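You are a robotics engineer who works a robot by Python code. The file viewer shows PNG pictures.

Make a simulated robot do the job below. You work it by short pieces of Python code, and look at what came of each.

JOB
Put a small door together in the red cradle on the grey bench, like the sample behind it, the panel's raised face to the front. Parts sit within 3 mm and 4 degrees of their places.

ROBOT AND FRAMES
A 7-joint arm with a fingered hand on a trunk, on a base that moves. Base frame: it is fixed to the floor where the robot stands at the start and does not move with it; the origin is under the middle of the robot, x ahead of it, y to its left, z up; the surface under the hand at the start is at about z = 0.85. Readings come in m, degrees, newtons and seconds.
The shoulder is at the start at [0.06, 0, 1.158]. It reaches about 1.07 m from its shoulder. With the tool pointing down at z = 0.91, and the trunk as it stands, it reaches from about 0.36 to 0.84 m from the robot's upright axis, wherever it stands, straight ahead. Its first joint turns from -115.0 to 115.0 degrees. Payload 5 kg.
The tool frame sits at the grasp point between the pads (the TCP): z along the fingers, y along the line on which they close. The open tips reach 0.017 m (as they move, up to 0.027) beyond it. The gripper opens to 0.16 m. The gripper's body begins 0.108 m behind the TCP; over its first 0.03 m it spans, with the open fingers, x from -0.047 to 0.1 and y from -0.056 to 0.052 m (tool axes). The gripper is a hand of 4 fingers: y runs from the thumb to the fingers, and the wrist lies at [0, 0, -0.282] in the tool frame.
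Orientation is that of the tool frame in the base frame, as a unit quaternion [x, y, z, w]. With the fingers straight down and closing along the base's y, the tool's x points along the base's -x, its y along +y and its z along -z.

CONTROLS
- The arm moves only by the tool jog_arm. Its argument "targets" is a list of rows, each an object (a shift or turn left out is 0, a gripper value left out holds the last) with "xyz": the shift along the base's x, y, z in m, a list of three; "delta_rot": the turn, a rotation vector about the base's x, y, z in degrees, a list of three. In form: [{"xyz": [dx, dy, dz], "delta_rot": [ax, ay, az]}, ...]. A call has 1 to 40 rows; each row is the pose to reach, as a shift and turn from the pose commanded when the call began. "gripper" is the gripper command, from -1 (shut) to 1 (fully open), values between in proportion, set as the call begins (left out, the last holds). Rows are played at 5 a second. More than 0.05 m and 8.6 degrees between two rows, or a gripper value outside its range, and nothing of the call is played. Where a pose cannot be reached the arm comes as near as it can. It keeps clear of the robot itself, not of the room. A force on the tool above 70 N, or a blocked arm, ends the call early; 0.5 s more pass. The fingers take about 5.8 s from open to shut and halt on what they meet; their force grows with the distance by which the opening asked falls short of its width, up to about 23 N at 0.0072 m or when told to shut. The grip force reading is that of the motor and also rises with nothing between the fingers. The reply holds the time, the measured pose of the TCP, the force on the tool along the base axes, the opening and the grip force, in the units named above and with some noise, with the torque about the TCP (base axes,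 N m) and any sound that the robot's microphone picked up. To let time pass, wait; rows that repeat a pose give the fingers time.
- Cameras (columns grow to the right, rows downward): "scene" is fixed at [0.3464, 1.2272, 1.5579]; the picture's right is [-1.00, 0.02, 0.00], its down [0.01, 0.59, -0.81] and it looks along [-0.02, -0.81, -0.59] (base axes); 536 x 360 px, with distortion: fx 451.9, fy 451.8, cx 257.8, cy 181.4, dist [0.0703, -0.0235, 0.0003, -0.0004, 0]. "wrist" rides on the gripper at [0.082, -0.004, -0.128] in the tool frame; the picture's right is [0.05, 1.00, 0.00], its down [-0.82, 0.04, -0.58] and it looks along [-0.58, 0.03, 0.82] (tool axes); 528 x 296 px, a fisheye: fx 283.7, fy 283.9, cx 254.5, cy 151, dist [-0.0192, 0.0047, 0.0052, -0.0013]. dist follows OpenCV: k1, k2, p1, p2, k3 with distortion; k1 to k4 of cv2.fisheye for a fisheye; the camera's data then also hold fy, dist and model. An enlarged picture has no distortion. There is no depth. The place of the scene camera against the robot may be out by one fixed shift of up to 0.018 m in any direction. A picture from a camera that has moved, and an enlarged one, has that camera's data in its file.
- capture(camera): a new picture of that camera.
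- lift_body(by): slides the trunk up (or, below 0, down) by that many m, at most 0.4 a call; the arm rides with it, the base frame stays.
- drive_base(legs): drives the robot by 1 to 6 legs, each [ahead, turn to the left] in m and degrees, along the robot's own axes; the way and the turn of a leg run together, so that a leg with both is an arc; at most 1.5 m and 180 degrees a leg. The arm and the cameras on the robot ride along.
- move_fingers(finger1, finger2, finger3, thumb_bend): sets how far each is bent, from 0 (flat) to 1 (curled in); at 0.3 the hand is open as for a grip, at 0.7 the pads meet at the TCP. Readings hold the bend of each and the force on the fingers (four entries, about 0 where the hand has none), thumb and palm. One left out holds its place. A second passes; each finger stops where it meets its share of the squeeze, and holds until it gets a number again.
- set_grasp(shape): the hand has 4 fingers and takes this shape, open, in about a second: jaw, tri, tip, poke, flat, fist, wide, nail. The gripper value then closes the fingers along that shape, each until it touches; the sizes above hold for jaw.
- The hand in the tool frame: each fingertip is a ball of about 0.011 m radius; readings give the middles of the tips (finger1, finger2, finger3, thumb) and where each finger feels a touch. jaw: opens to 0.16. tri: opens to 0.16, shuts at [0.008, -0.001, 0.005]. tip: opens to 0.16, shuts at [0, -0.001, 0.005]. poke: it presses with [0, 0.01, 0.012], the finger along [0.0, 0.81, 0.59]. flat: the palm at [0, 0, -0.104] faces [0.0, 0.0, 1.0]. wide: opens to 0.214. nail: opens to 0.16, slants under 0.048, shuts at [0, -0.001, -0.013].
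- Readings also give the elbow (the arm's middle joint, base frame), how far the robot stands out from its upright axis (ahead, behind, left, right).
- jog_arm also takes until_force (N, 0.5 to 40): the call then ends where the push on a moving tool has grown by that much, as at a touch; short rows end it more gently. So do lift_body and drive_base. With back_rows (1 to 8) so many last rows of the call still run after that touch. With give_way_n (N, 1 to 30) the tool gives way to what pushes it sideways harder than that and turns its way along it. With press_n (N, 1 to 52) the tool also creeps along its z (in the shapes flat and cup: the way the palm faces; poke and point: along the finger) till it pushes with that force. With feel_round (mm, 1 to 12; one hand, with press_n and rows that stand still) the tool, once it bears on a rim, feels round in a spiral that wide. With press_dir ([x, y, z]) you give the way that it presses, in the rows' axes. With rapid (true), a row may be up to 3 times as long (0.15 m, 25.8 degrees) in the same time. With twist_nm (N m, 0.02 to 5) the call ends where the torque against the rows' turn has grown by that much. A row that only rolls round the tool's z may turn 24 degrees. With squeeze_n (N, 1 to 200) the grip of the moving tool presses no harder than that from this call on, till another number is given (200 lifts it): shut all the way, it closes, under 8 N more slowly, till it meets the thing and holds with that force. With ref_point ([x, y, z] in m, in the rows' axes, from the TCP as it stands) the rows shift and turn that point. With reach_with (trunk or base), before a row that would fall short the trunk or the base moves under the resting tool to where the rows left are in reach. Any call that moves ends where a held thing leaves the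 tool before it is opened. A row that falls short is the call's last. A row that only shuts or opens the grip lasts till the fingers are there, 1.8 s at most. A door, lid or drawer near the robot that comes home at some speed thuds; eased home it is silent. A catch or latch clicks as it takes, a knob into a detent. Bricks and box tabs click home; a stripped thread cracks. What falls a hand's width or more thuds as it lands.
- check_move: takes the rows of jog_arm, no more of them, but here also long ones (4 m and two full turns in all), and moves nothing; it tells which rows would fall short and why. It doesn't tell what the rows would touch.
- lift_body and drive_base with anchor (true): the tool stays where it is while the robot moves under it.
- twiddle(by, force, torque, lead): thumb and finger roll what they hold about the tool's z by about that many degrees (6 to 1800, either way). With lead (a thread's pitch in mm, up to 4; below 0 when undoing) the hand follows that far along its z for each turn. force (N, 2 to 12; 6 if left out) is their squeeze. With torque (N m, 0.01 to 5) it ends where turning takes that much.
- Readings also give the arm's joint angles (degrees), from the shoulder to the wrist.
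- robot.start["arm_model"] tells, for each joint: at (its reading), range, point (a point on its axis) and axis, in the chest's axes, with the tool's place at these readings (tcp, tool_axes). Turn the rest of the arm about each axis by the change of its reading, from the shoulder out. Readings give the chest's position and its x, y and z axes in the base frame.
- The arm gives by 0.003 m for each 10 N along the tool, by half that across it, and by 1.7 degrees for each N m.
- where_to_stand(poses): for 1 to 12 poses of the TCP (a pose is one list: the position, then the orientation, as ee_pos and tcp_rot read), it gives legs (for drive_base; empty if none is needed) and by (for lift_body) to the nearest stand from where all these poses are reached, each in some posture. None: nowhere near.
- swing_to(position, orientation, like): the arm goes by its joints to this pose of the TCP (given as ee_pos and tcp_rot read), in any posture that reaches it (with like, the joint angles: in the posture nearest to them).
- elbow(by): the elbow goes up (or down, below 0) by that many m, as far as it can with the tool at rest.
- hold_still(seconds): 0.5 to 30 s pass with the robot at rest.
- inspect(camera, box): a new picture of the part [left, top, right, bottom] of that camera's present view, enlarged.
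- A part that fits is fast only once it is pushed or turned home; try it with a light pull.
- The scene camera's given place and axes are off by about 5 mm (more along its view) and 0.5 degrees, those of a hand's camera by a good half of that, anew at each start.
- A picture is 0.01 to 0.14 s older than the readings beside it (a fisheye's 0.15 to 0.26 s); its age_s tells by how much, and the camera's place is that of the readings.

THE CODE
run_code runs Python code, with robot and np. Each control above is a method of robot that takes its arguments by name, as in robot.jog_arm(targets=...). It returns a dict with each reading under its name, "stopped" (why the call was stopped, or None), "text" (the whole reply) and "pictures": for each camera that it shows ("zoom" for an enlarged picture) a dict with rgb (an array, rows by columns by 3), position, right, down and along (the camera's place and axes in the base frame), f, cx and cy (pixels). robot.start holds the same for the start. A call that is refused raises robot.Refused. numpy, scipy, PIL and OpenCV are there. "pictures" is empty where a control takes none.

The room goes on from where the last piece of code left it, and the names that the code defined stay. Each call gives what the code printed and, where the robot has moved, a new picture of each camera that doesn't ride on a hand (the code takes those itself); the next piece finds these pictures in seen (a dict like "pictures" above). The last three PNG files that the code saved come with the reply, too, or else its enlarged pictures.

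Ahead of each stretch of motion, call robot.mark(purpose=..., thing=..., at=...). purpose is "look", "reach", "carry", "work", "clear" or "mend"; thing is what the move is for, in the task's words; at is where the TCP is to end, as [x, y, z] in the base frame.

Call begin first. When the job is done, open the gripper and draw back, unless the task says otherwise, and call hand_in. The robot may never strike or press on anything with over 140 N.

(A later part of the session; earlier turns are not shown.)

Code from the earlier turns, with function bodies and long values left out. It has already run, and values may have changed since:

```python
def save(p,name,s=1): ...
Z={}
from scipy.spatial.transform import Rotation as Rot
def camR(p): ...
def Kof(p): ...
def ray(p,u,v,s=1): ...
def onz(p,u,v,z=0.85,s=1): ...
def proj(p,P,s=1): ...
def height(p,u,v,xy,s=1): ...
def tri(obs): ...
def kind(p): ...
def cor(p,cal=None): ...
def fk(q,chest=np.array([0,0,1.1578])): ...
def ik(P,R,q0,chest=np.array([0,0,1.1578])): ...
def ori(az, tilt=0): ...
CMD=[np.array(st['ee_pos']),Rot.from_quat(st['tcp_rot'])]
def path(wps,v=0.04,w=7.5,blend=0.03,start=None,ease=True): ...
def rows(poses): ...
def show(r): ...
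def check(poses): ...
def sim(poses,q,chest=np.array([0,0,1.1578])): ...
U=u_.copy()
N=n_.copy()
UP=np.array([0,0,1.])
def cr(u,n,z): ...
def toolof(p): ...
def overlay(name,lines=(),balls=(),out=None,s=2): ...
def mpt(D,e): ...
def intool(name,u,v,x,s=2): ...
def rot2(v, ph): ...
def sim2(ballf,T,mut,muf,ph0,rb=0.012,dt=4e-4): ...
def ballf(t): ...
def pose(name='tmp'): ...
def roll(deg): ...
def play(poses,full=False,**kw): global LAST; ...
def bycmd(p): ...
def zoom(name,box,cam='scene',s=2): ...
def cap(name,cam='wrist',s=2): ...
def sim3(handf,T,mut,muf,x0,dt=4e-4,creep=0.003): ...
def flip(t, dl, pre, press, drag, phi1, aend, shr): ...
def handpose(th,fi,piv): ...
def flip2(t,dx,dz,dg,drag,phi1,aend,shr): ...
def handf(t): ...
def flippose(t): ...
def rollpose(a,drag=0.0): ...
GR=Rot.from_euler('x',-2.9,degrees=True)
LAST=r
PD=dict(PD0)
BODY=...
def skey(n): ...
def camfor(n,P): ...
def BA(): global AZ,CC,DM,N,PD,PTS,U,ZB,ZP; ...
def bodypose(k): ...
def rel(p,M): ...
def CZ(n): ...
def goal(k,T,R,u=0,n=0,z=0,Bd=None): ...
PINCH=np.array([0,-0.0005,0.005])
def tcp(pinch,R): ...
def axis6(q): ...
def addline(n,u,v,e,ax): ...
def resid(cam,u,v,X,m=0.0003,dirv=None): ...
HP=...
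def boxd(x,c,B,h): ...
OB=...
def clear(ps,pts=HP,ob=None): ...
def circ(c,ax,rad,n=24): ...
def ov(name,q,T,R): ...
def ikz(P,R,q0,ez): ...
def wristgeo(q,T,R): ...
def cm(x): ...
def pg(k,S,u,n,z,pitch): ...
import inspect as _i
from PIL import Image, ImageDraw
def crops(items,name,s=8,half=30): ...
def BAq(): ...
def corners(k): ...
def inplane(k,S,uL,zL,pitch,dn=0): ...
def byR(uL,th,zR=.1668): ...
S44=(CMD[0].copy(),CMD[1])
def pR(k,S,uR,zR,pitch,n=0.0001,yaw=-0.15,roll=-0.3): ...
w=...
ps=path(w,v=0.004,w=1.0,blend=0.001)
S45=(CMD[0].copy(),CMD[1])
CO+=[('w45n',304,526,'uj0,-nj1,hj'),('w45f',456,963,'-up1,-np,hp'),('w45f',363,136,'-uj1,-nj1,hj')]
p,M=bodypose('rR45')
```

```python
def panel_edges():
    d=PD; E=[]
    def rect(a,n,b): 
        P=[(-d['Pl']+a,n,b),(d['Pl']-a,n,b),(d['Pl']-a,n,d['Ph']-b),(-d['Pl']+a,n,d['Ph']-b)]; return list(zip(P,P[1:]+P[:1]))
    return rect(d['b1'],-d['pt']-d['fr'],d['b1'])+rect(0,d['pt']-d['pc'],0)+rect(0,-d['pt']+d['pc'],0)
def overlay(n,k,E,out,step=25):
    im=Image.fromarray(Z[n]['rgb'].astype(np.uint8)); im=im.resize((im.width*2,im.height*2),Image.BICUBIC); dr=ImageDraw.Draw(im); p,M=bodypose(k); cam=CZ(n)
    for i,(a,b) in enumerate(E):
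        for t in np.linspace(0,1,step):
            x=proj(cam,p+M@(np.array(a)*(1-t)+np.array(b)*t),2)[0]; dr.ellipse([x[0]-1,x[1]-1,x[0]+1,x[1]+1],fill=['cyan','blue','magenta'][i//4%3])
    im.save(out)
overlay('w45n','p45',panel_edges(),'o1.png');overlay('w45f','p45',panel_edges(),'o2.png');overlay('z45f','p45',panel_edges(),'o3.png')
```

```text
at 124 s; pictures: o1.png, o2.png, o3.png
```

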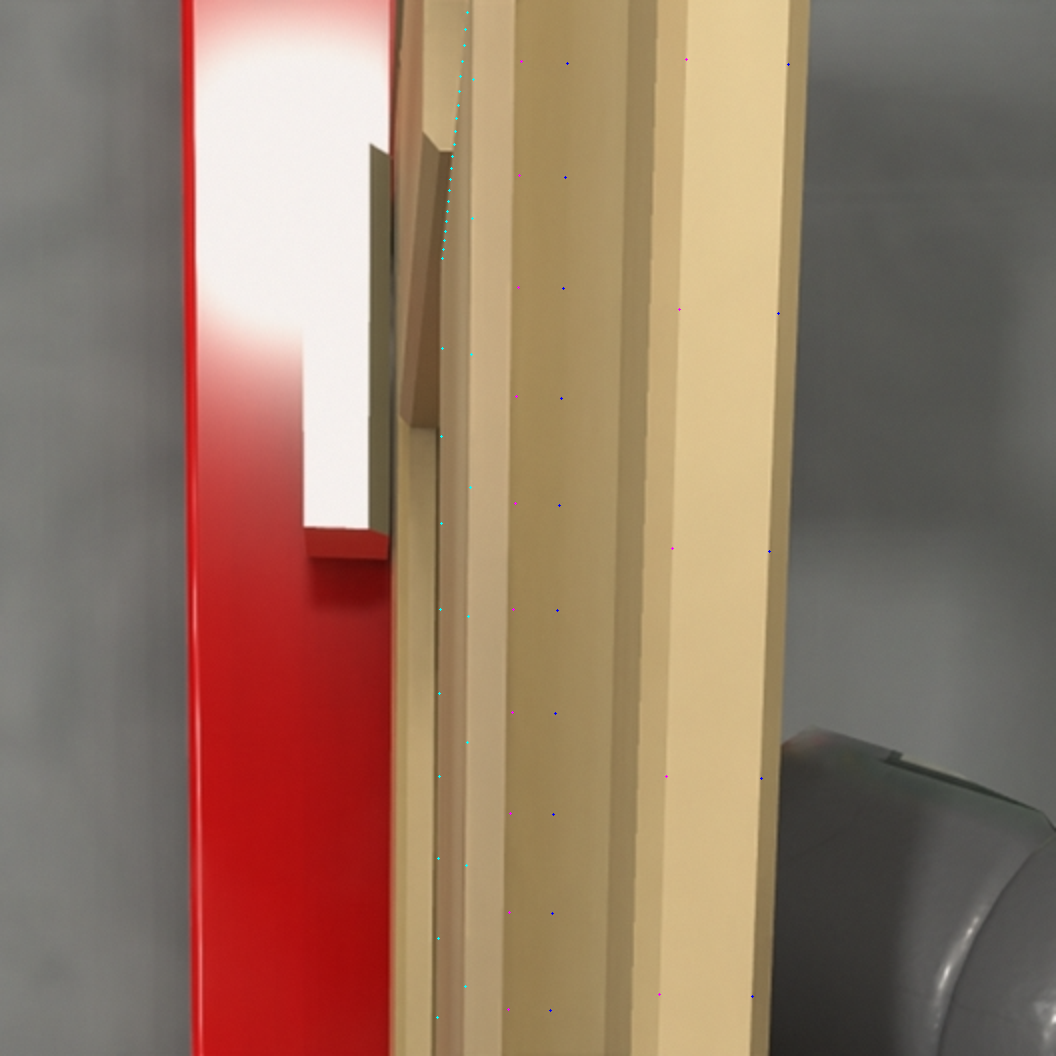

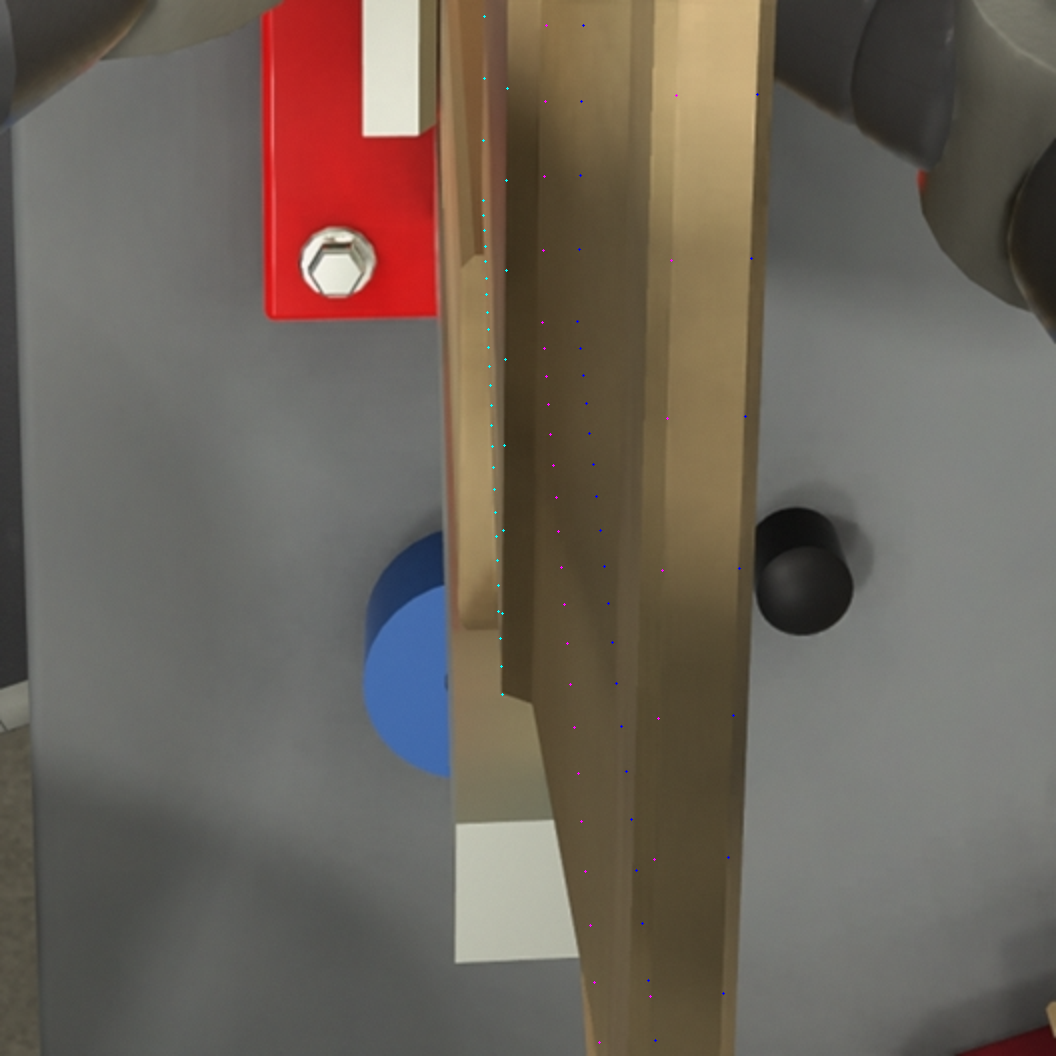

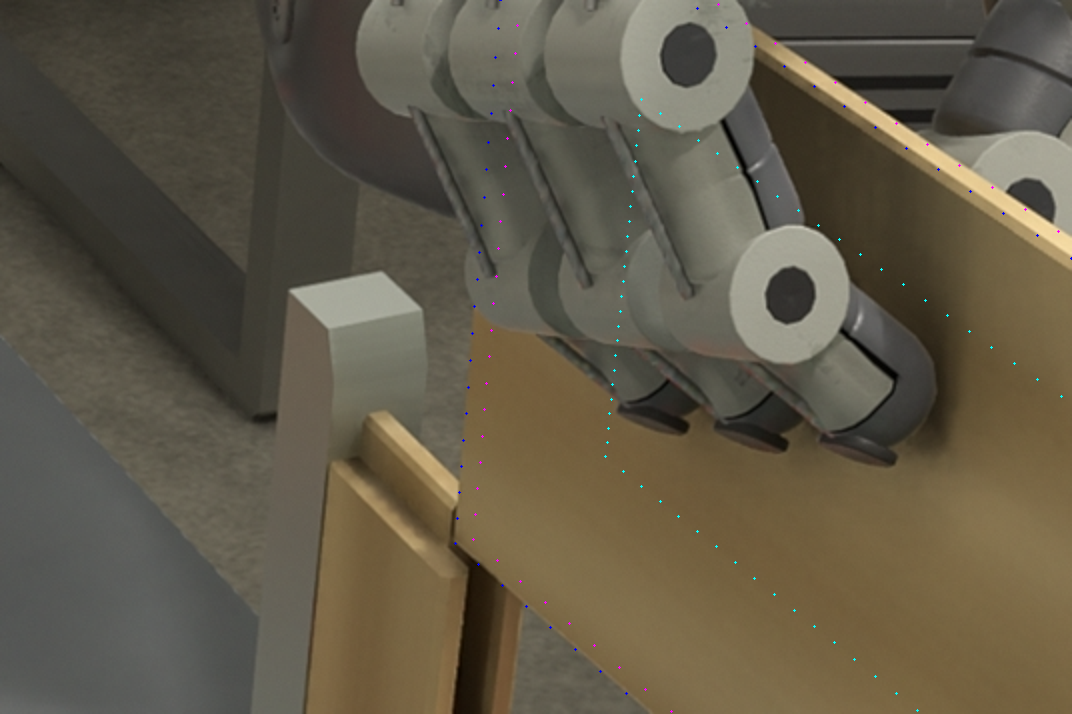

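```python
kw=dict(n=0.0002,yaw=-0.05,roll=-0.6)
w=[pR('p45',S45,-.1056,.1585,3.0,**kw),pR('p45',S45,-.1056,.1585,0,**kw)]
for a in w: print(cm(a[0]))
ps=path(w,v=0.0025,w=1.0,blend=0.0005); print(len(ps))
robot.mark(purpose='carry',thing='panel',at=[float(x) for x in pR('p45',S45,-.1047,.0352,0,**kw)[0]])
r=play(ps); S46=(CMD[0].copy(),CMD[1])
zoom('z46t',[350,110,440,170]);zoom('w46n',[200,0,300,100],'wrist'); zoom('w46f',[190,190,300,296],'wrist');zoom('z46n',[345,160,440,223]);zoom('z46f',[295,105,385,165])
crops([('z46f',460,520),('z46t',630,410),('z46n',500,490)],'c1.png')
```

```text
[ -8.6  -3.8 253.4]
[ -3.7  -3.7 248.2]
6
{'stopped': None, 'time_s': 125.8, 'ee_pos': [0.123, 0.4658, 1.1069], 'tcp_rot': [0.569, 0.803, 0.127, -0.123], 'ft_force': [-0.5, 0.5, -2.4], 'moment': [0.01, 0.04, -0.02], 'finger_gap': 0.0055, 'gripper_force': 9.5, 'bend': [0.68, 0.68, 0.68, 0.69], 'finger forces': [3.4, 2.8, 3.1, 0.0, 9.3, 0.0], 'fingertips': [[0.0304, 0.0143, 0.0071], [-0.0002, 0.0139, 0.0065], [-0.0295, 0.0141, 0.0059], [0.0004, -0.0167, 0.0053]], 'joint angles': [-50.2, -3.1, 27.2, 124.6, 1.5, 46.1, 37.2], 'elbow': [0.0547, 0.0211, 1.5444], 'chest position': [-0.0002, 0.0012, 1.157]}
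cmd [0.1223 0.4643 1.1081] meas-cmd [-0.57  0.75 -1.2   0.08 -0.13  0.02]
z46f origin(2x) 400 460 scale 4.0
z46t origin(2x) 570 350 scale 4.0
z46n origin(2x) 440 430 scale 4.0
at 126 s; pictures: scene, z46n.png, z46f.png, c1.png
```

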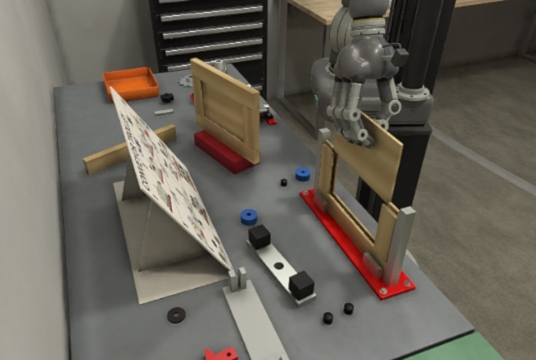

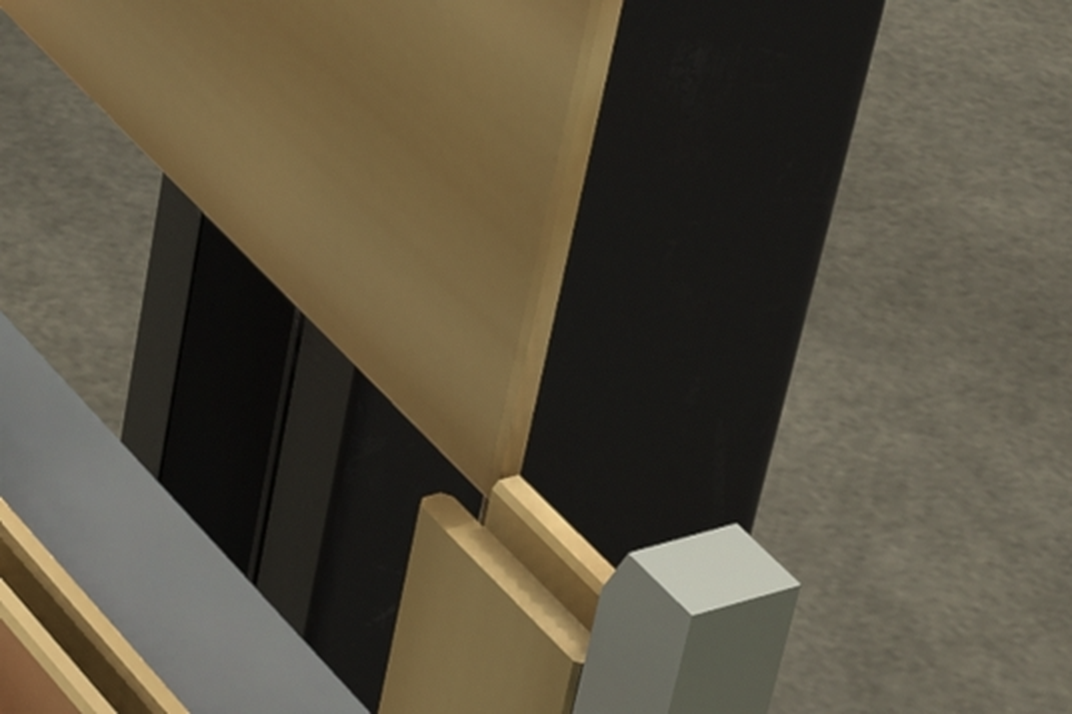

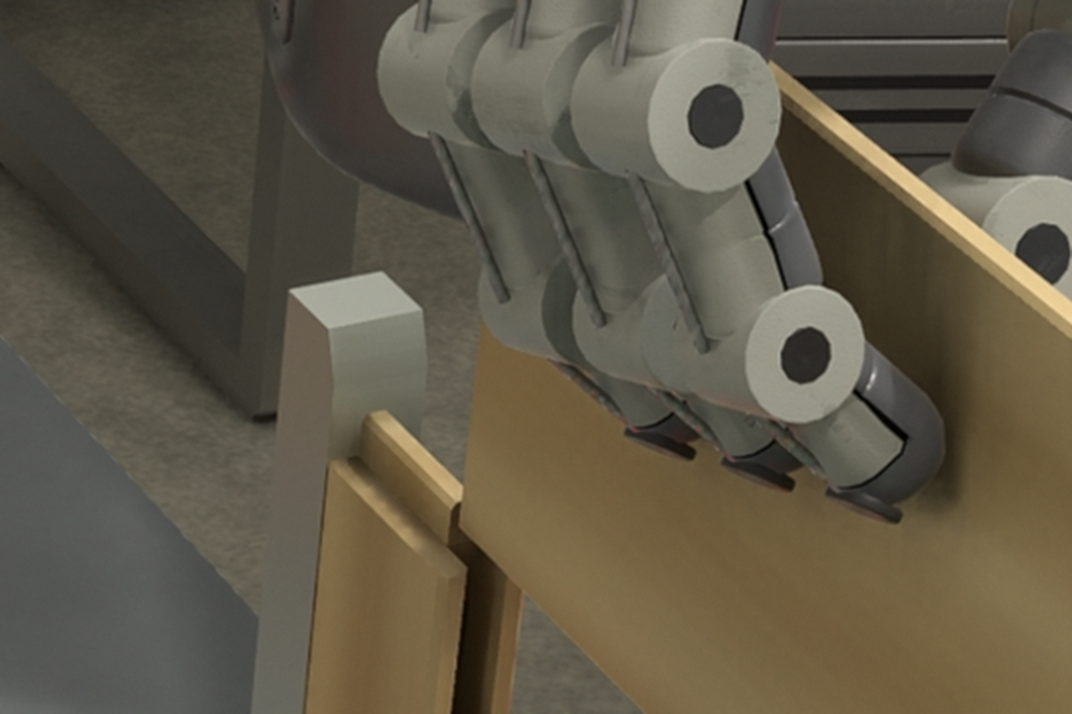

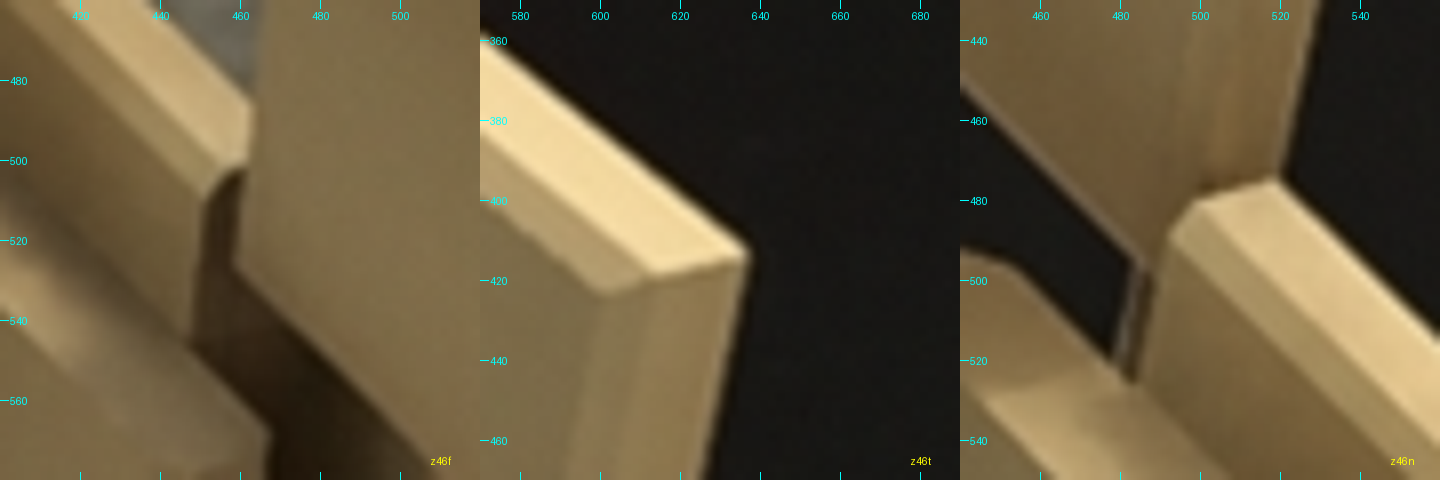

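```python
for n in ('w46n','w46f'): save(Z[n],n+'.png',2)
```

```text
at 126 s; pictures: w46n.png, w46f.png
```

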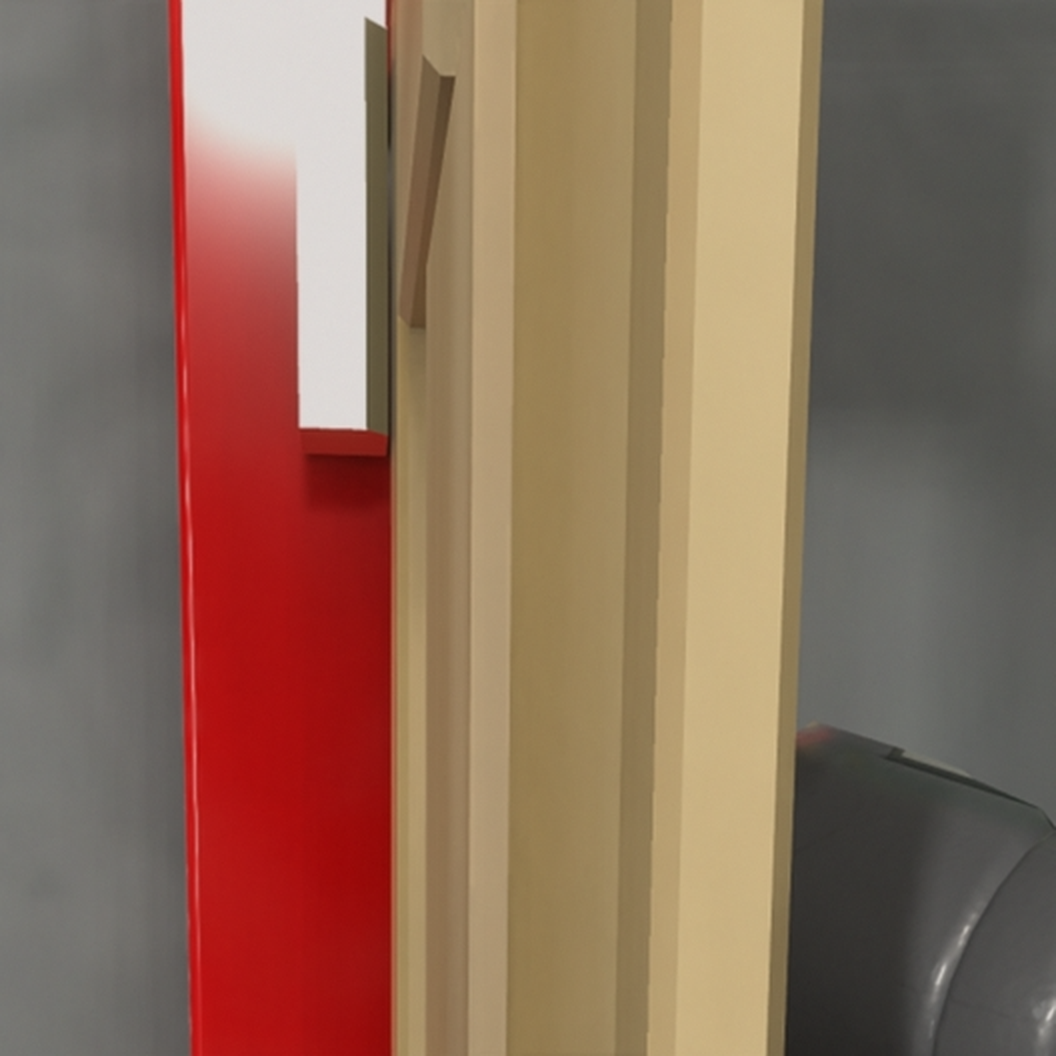

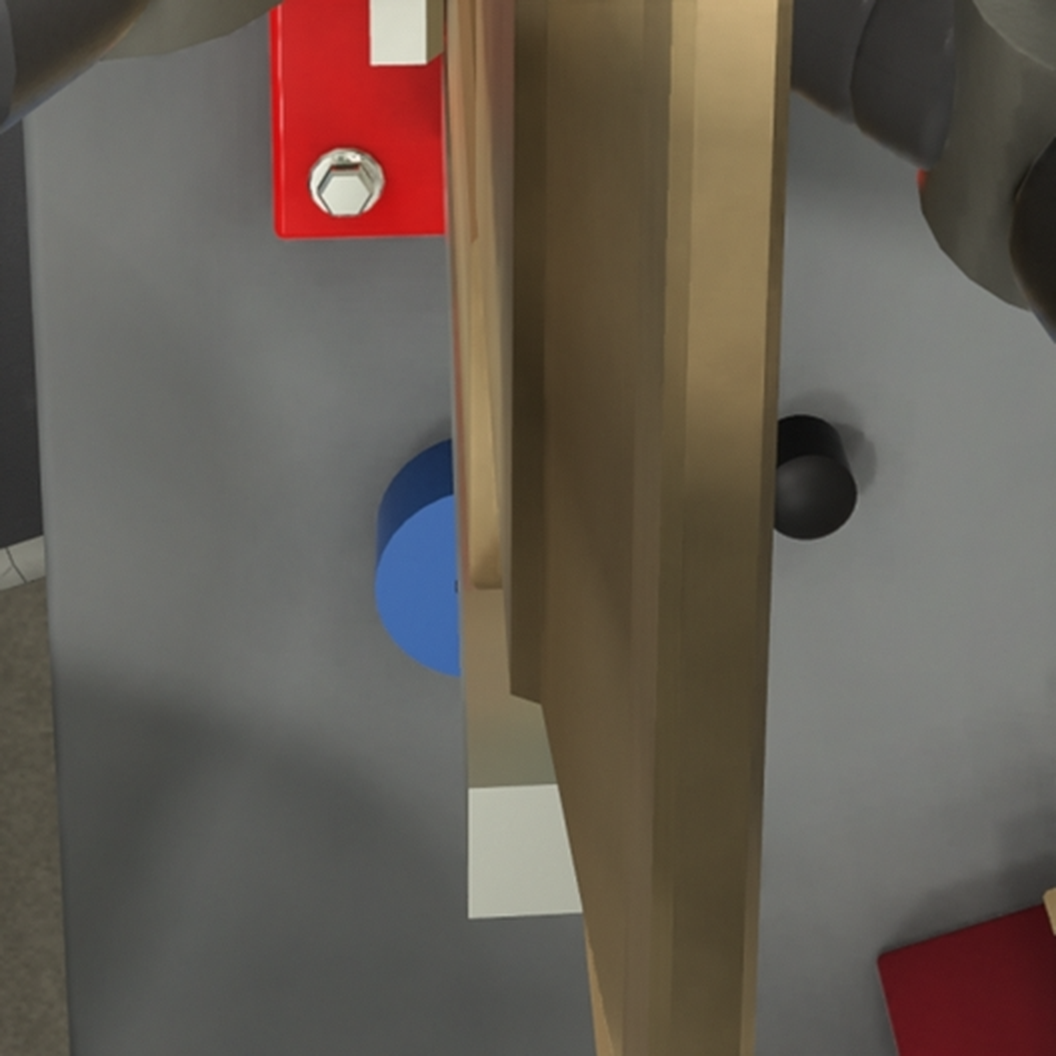

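```python
CO+=[('w46n',299,428,'uj0,-nj1,hj'),('w46f',469,918,'-up1,-np,hp'),('w46f',371,65,'-uj1,-nj1,hj')]
BODY['p46']=dict(p=cr(0,0,ZP+.159),obs=[('z46t',638,413.5,'Pl,-pt+pc,Ph'),('z46t',613.5,419.5,'Pl,pt-pc,Ph'),('z46t',601,424,'Pl-pl,pt,Ph-pl'),('z46f',458.5,527,'-Pl,pt-pc,0'),('z46n',482,494,'.1,pt-pc,0',0),('z46n',530,431,'Pl,-pt+pc,.01',2),
 ('w46n',703,3,'.07,-pt+pc,Ph',0),('w46n',803,3,'.07,pt-pc,Ph',0),('w46n',823,3,'.07,pt,Ph-pl',0),('w46n',672,3,'.07,-pt,Ph-pl',0),('w46n',425,330,'.07,-pt-fr,b1',0),('w46n',456,76,'Pl-b1,-pt-fr,.07',2),
 ('w46f',511,693,'-Pl+b1,-pt-fr,Ph-b1'),('w46f',668,1053,'-.09,-pt+pc,Ph',0),('w46f',740,1053,'-.09,pt-pc,Ph',0)])
BODY['rL44']['obs']+=[('w46n',424,55,'-W+c,-th,Lr'),('w46n',441,76,'-W,-th+c,Lr'),('w46n',400,315,'-W+c,-th,0')]
BAq(); Bc=np.c_[U,N,UP]
for k in ('p45','p46'): corners(k)
p,M=bodypose('rL44'); print(rel(p,M), cm(p+M@[-PD['W']+PD['gd'],0,PD['Lr']+PD['tl']]))
p,M=bodypose('rR45'); print(rel(p,M), cm(p+M@[PD['W']-PD['gd'],0,PD['Lr']+PD['tl']]))
print(LAST['text'])
```

```text
chi2 300.0 n 667 par 269 [(2.6, "(('w32_p', 301, 810, '-Pl+pl,-pt,Ph-pl'), 'p0')"), (2.7, '((np.float64(0.098), np.float64(0.493), np.float64(1.2587)),'), (2.8, "('z_crR', 403, 415, '-uj1,nj1,0')"), (3.0, "(('z36b', 443, 95, '-W+c,th,Lr'), 'r36')")]
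{'scene': array([ 0.005 ,  0.0047,  0.0097,  0.0025, -0.0043, -0.0013]), 'wrist': array([-0.0005, -0.0018,  0.0008,  0.0001,  0.0003, -0.0004])} 0.8502060814914165
{'cx': 0.1245, 'cy': 0.469, 'yaw': 1.9289, 'zp': 0.8599, 'uj0': 0.0851, 'uj1': 0.1351, 'nj0': 0.01, 'nj1': 0.0221, 'hj': 0.024, 'up0': 0.1407, 'up1': 0.1608, 'np': 0.01, 'hp': 0.1824} 110.51537405503588
{'Lh': 0.1403, 'th': 0.0095, 'W': 0.0451, 'c': 0.0015, 'g': 0.0033, 'gd': 0.01, 'Lr': 0.1102, 'tl': 0.0091, 'tt': 0.0032, 'tc': 0.0012, 'Pl': 0.1043, 'Ph': 0.1295, 'b0': 0.014, 'b1': 0.0303, 'fr': 0.0061, 'pt': 0.0029, 'pc': 0.001, 'pl': 0.0013}

station [0.098  0.493  1.2587] [ 0.5 -0.9 -0.3] [-0.33  0.04  0.05]
station [0.1047 0.4792 1.2623] [ 0.1 -0.1 -0.3] [0.22 0.1  0.15]
station [0.0998 0.4917 1.255 ] [ 0.3  0.1 -0.2] [ 0.3  -0.06  0.02]
p45 (array([  0.89,   0.99, 164.25]), array([-0.69,  3.78,  0.17])) L [104.9   0.6 171.1] R [-103.1    1.3  157.4]
p46 (array([ -1.26,  -0.78, 158.55]), array([ 0.21, -0.2 ,  0.03])) L [103.   -0.8 158.2] R [-105.5   -0.7  158.9]
(array([139.46,  -0.15,  45.44]), array([-0.1 ,  0.11,  1.08])) [104.1   0.3 164.7]
(array([-140.54,    1.93,   44.87]), array([-0.93,  0.23,  0.11])) [-105.8   -0.1  164.4]
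time_s: 125.8
ee_pos: [0.123, 0.4658, 1.1069]
tcp_rot: [0.569, 0.803, 0.127, -0.123]
ft_force: [-0.5, 0.5, -2.4]
moment: [0.01, 0.04, -0.02]
finger_gap: 0.0055
gripper_force: 9.5
shape: jaw
bend: [0.68, 0.68, 0.68, 0.69]
finger forces: [3.4, 2.8, 3.1, 0.0, 9.3, 0.0]
fingertips: [[0.0304, 0.0143, 0.0071], [-0.0002, 0.0139, 0.0065], [-0.0295, 0.0141, 0.0059], [0.0004, -0.0167, 0.0053]]
touch: [[0.0297, 0.0046, 0.0069], [0.0007, 0.0059, 0.0055], [-0.0298, 0.0055, 0.005], [-0.0003, -0.0074, 0.0058]]
joint angles: [-50.2, -3.1, 27.2, 124.6, 1.5, 46.1, 37.2]
elbow: [0.0547, 0.0211, 1.5444]
joints allow a turn about the tool's z of: [130.0, -210.0]
trunk travel left (down, up): [-0.767, 0.223]
robot x, y, heading: [-0.0029, 0.002, -0.2]
stands out: [0.302, 0.302, 0.517, 0.345]
chest position: [-0.0002, 0.0012, 1.157]
chest axes: [[1.0, 0.0, 0.0], [0.0, 1.0, -0.0003], [0.0, 0.0003, 1.0]]
at 126 s; pictures: none, as the robot has not moved
```

```python
kw=dict(n=0.00015,yaw=-0.07,roll=0.1)
w=[pR('p46',S46,-.1052,.1575,0,**kw),pR('p46',S46,-.1052,.148,0,**kw)]
for a in w: print(cm(a[0]))
ps=path(w,v=0.0025,w=1.0,blend=0.0003); print(len(ps))
r=play(ps,until_force=2.5); S47=(CMD[0].copy(),CMD[1])
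zoom('z47t',[350,110,440,170]);zoom('w47n',[200,0,300,100],'wrist'); zoom('w47f',[190,190,300,296],'wrist');zoom('z47n',[345,160,440,223]);zoom('z47f',[295,105,385,165]); save(Z['z47t'],'z47t.png',2)
```

```text
[ -3.7  -3.  247.1]
[ -3.7  -3.  237.6]
7
{'stopped': None, 'time_s': 127.3, 'ee_pos': [0.1231, 0.4659, 1.0979], 'tcp_rot': [0.569, 0.802, 0.132, -0.125], 'ft_force': [0.7, -0.5, -2.4], 'moment': [0.04, -0.03, 0.02], 'finger_gap': 0.0055, 'gripper_force': 10.0, 'bend': [0.68, 0.68, 0.68, 0.69], 'finger forces': [3.2, 2.7, 3.2, 0.0, 9.4, 0.1], 'fingertips': [[0.0304, 0.0143, 0.0071], [-0.0002, 0.0139, 0.0065], [-0.0295, 0.0141, 0.0059], [0.0004, -0.0167, 0.0053]], 'joint angles': [-50.2, -2.5, 27.2, 125.8, 2.6, 43.6, 37.3], 'elbow': [0.0572, 0.0269, 1.5449], 'chest position': [-0.0001, 0.0012, 1.157]}
cmd [0.1231 0.4645 1.0975] meas-cmd [-1.21  0.91  0.43 -0.05  0.13 -0.05]
at 127 s; pictures: scene, z47n.png, z47f.png, z47t.png
```

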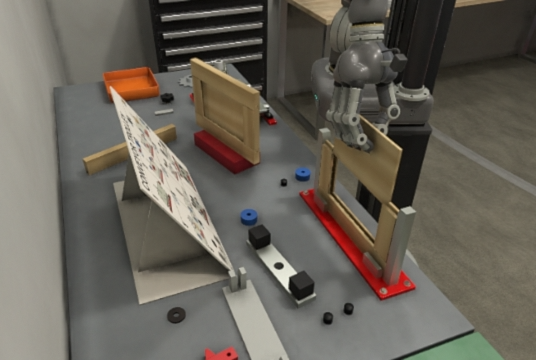

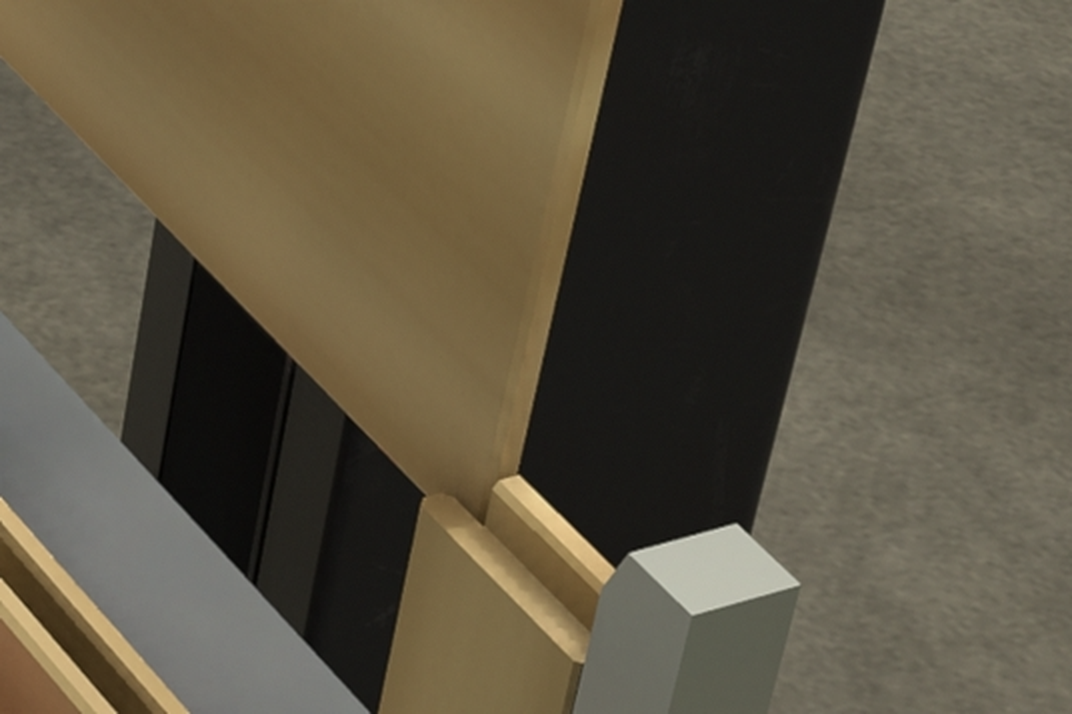

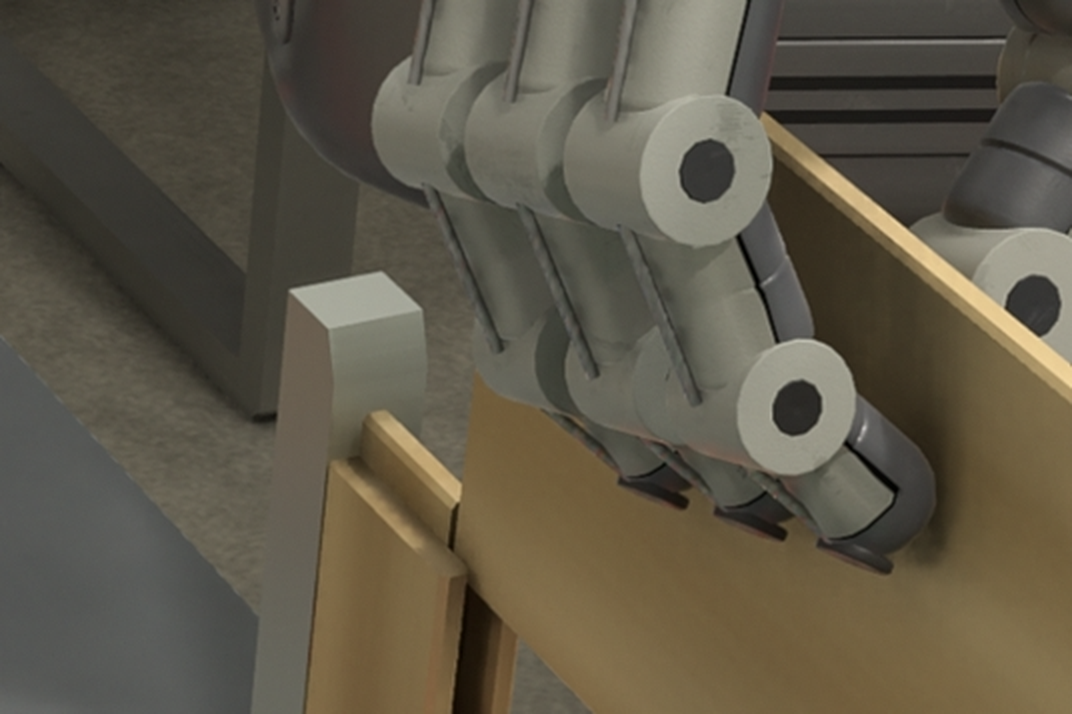

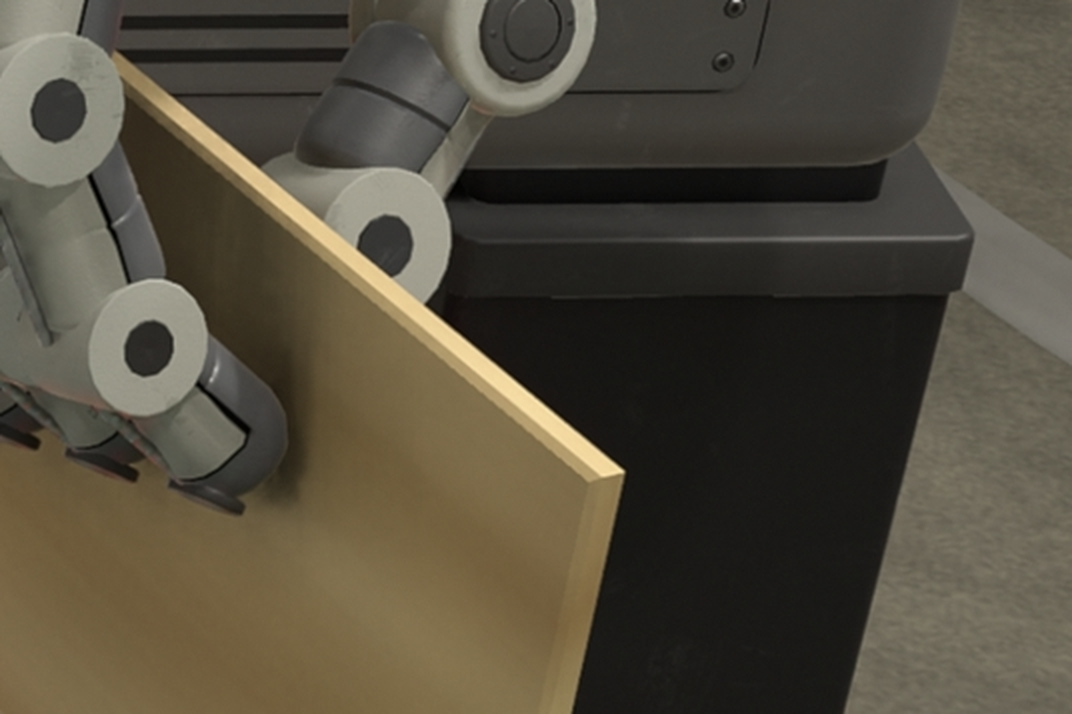

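```python
kw=dict(n=0.0005,yaw=-0.05,roll=0.0)
w=[pR('p46',S46,-.1048,.0337,0,**kw)]
ps=path(w,v=0.005,w=1.0); print(len(ps)); check(ps)
r=play(ps,until_force=5,full=True); S48=(CMD[0].copy(),CMD[1]); print(cm(CMD[0]),cm(w[0][0]))
zoom('z48r',[285,125,385,205]); zoom('z48l',[335,185,455,275]); cap('w48')
```

```text
25
every row is in reach
fingertips at the last pose, as now bent (base frame): [[0.126, 0.499, 0.988], [0.136, 0.472, 0.977], [0.145, 0.445, 0.968], [0.106, 0.462, 0.977]]
time_s: 132.5
ee_pos: [0.1231, 0.4656, 0.9832]
tcp_rot: [0.568, 0.802, 0.132, -0.125]
ft_force: [0.2, 0.4, 1.1]
moment: [0.03, 0.03, 0.0]
finger_gap: 0.006
gripper_force: 9.9
shape: jaw
bend: [0.68, 0.68, 0.68, 0.69]
finger forces: [3.5, 2.3, 4.1, 0.0, 9.9, 0.0]
fingertips: [[0.0304, 0.0143, 0.0071], [0.0002, 0.0138, 0.0063], [-0.0295, 0.0141, 0.0059], [0.0004, -0.0167, 0.0053]]
touch: [[0.0305, 0.0043, 0.0064], [0.0001, 0.0051, 0.0057], [-0.0298, 0.0058, 0.0047], [-0.0006, -0.0063, 0.0051]]
joint angles: [-52.5, 10.3, 27.0, 132.9, 2.4, 21.0, 46.7]
elbow: [0.1072, 0.0921, 1.5319]
joints allow a turn about the tool's z of: [150.0, -270.0]
trunk travel left (down, up): [-0.767, 0.223]
robot x, y, heading: [-0.0029, 0.002, -0.2]
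stands out: [0.302, 0.302, 0.517, 0.345]
chest position: [-0.0002, 0.0011, 1.1571]
chest axes: [[1.0, 0.0, 0.0], [0.0, 1.0, -0.0001], [0.0, 0.0001, 1.0]]
cmd [0.1231 0.465  0.9832] meas-cmd [-1.24  0.2   0.25  0.    0.21 -0.07]
[ -3.3  -2.8 123.3] [ -3.3  -2.8 123.3]
at 133 s; pictures: scene, z48r.png, z48l.png, w48.png
```

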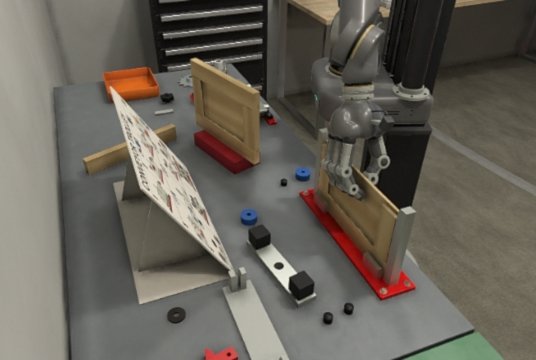

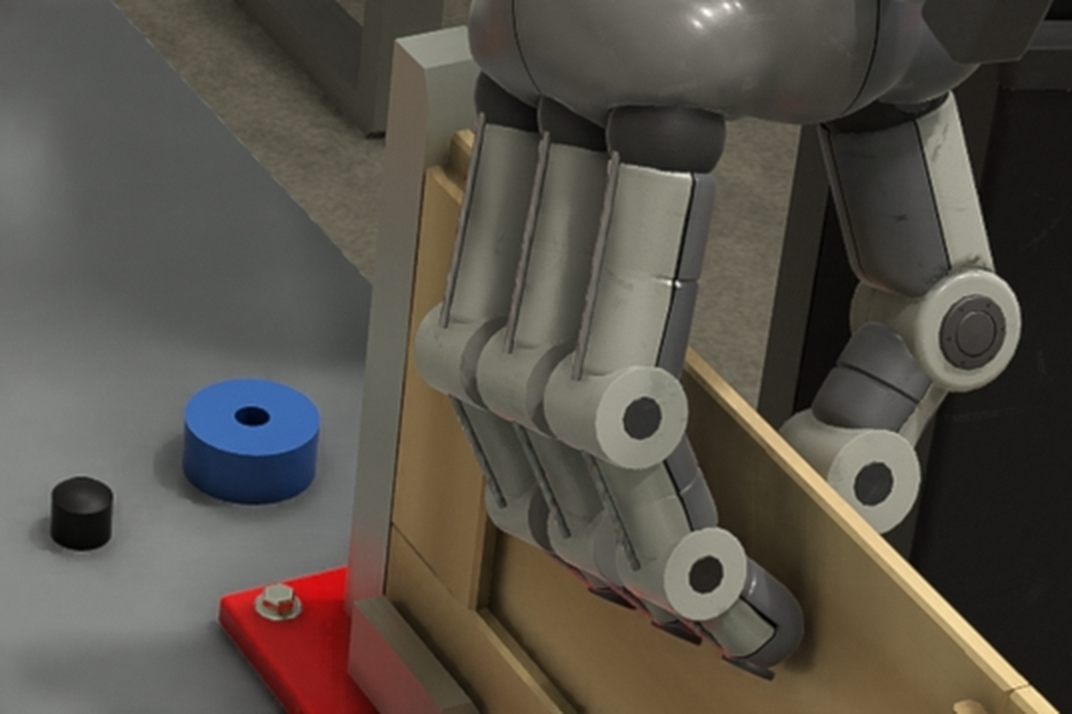

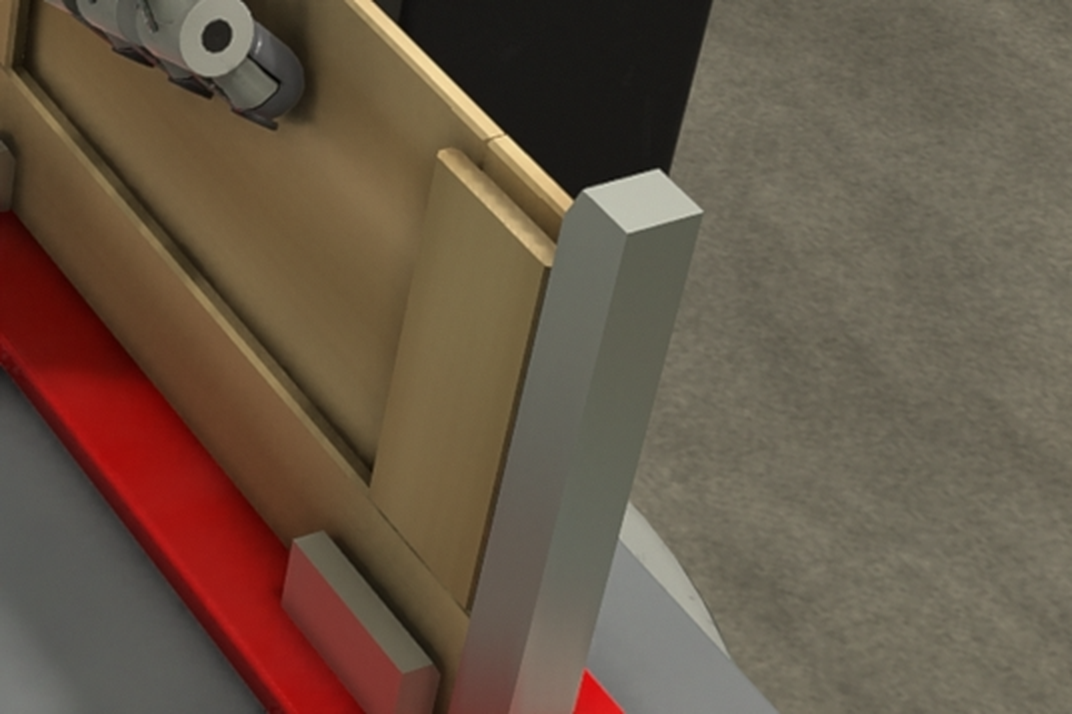

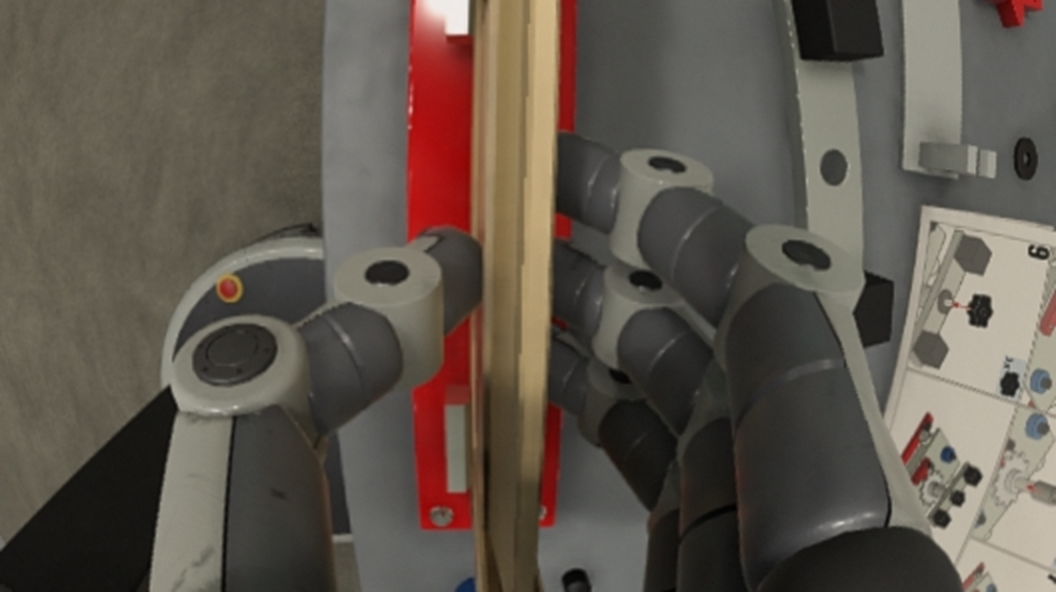

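```python
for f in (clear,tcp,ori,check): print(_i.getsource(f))
print(GR.as_rotvec(degrees=True), {k:np.shape(v) for k,v in OB.items()} if isinstance(OB,dict) else np.shape(OB))
zoom('z49b',[75,110,185,183]); zoom('z49a',[40,50,300,225])
```

```text
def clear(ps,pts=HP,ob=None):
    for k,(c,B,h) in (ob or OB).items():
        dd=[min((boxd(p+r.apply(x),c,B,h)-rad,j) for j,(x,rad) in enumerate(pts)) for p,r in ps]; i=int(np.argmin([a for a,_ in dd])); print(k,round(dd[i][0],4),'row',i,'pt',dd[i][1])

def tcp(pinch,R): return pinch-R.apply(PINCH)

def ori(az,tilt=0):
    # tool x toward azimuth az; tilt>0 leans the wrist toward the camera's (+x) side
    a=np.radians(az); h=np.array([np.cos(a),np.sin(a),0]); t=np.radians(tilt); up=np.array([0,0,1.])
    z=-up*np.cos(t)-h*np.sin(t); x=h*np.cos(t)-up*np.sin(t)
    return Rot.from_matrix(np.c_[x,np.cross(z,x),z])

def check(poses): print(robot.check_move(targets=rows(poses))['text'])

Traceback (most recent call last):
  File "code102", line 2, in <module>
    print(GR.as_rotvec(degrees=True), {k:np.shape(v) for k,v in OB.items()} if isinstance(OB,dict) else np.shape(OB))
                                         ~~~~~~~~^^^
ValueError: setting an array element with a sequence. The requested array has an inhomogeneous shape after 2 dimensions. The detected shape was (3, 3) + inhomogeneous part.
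at 133 s; pictures: none, as the robot has not moved
```

```python
print(GR.as_rotvec(degrees=True), PINCH); print(OB); print(HP)
zoom('z49b',[75,110,185,183]); zoom('z49a',[40,50,300,225])
```

```text
[-2.9  0.   0. ] [ 0.     -0.0005  0.005 ]
{'postR': (array([0.1772, 0.3283, 0.9516]), array([[-0.3503,  0.9366,  0.    ],
       [ 0.9366,  0.3503,  0.    ],
       [ 0.    ,  0.    ,  1.    ]]), array([0.01  , 0.01  , 0.0915])), 'postL': (array([0.0717, 0.6113, 0.9516]), array([[-0.3503,  0.9366,  0.    ],
       [ 0.9366,  0.3503,  0.    ],
       [ 0.    ,  0.    ,  1.    ]]), array([0.01  , 0.01  , 0.0915])), 'railR': (array([0.1656, 0.3592, 0.9606]), array([[-0.3503,  0.9366,  0.    ],
       [ 0.9366,  0.3503,  0.    ],
       [ 0.    ,  0.    ,  1.    ]]), array([0.023 , 0.0096, 0.065 ])), 'sample': (array([0.4161, 0.1168, 0.99  ]), array([[ 0.6102,  0.7923,  0.    ],
       [-0.7923,  0.6102,  0.    ],
       [ 0.    ,  0.    ,  1.    ]]), array([0.1405, 0.0096, 0.102 ])), 'railL': (array([0.0832, 0.5798, 0.96  ]), array([[-0.351 ,  0.9364,  0.    ],
       [ 0.9364,  0.351 ,  0.    ],
       [ 0.    ,  0.    ,  1.    ]]), array([0.023 , 0.0096, 0.065 ])), 'panel': (array([0.3349, 0.7131, 0.9203]), array([[-0.35  ,  0.9365, -0.0218],
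       [ 0.9367,  0.3498, -0.0118],
       [ 0.0034,  0.0246,  0.9997]]), array([0.1045, 0.006 , 0.0645]))}
[([0, -0.061, -0.052], 0.015), ([0, -0.04, -0.018], 0.014), ([0, -0.03, 0.004], 0.015), ([0.03, 0.028, 0.006], 0.014), ([-0.03, 0.028, 0.006], 0.014), ([0.03, 0.056, -0.054], 0.018), ([-0.03, 0.056, -0.054], 0.018), ([0.087, -0.004, -0.138], 0.022), ([0, 0, -0.135], 0.06), ([-0.055, 0, -0.13], 0.02), ([0, 0, -0.2], 0.035), ([0, 0, -0.24], 0.042), ([0, 0, -0.282], 0.05)]
at 133 s; pictures: z49b.png, z49a.png
```

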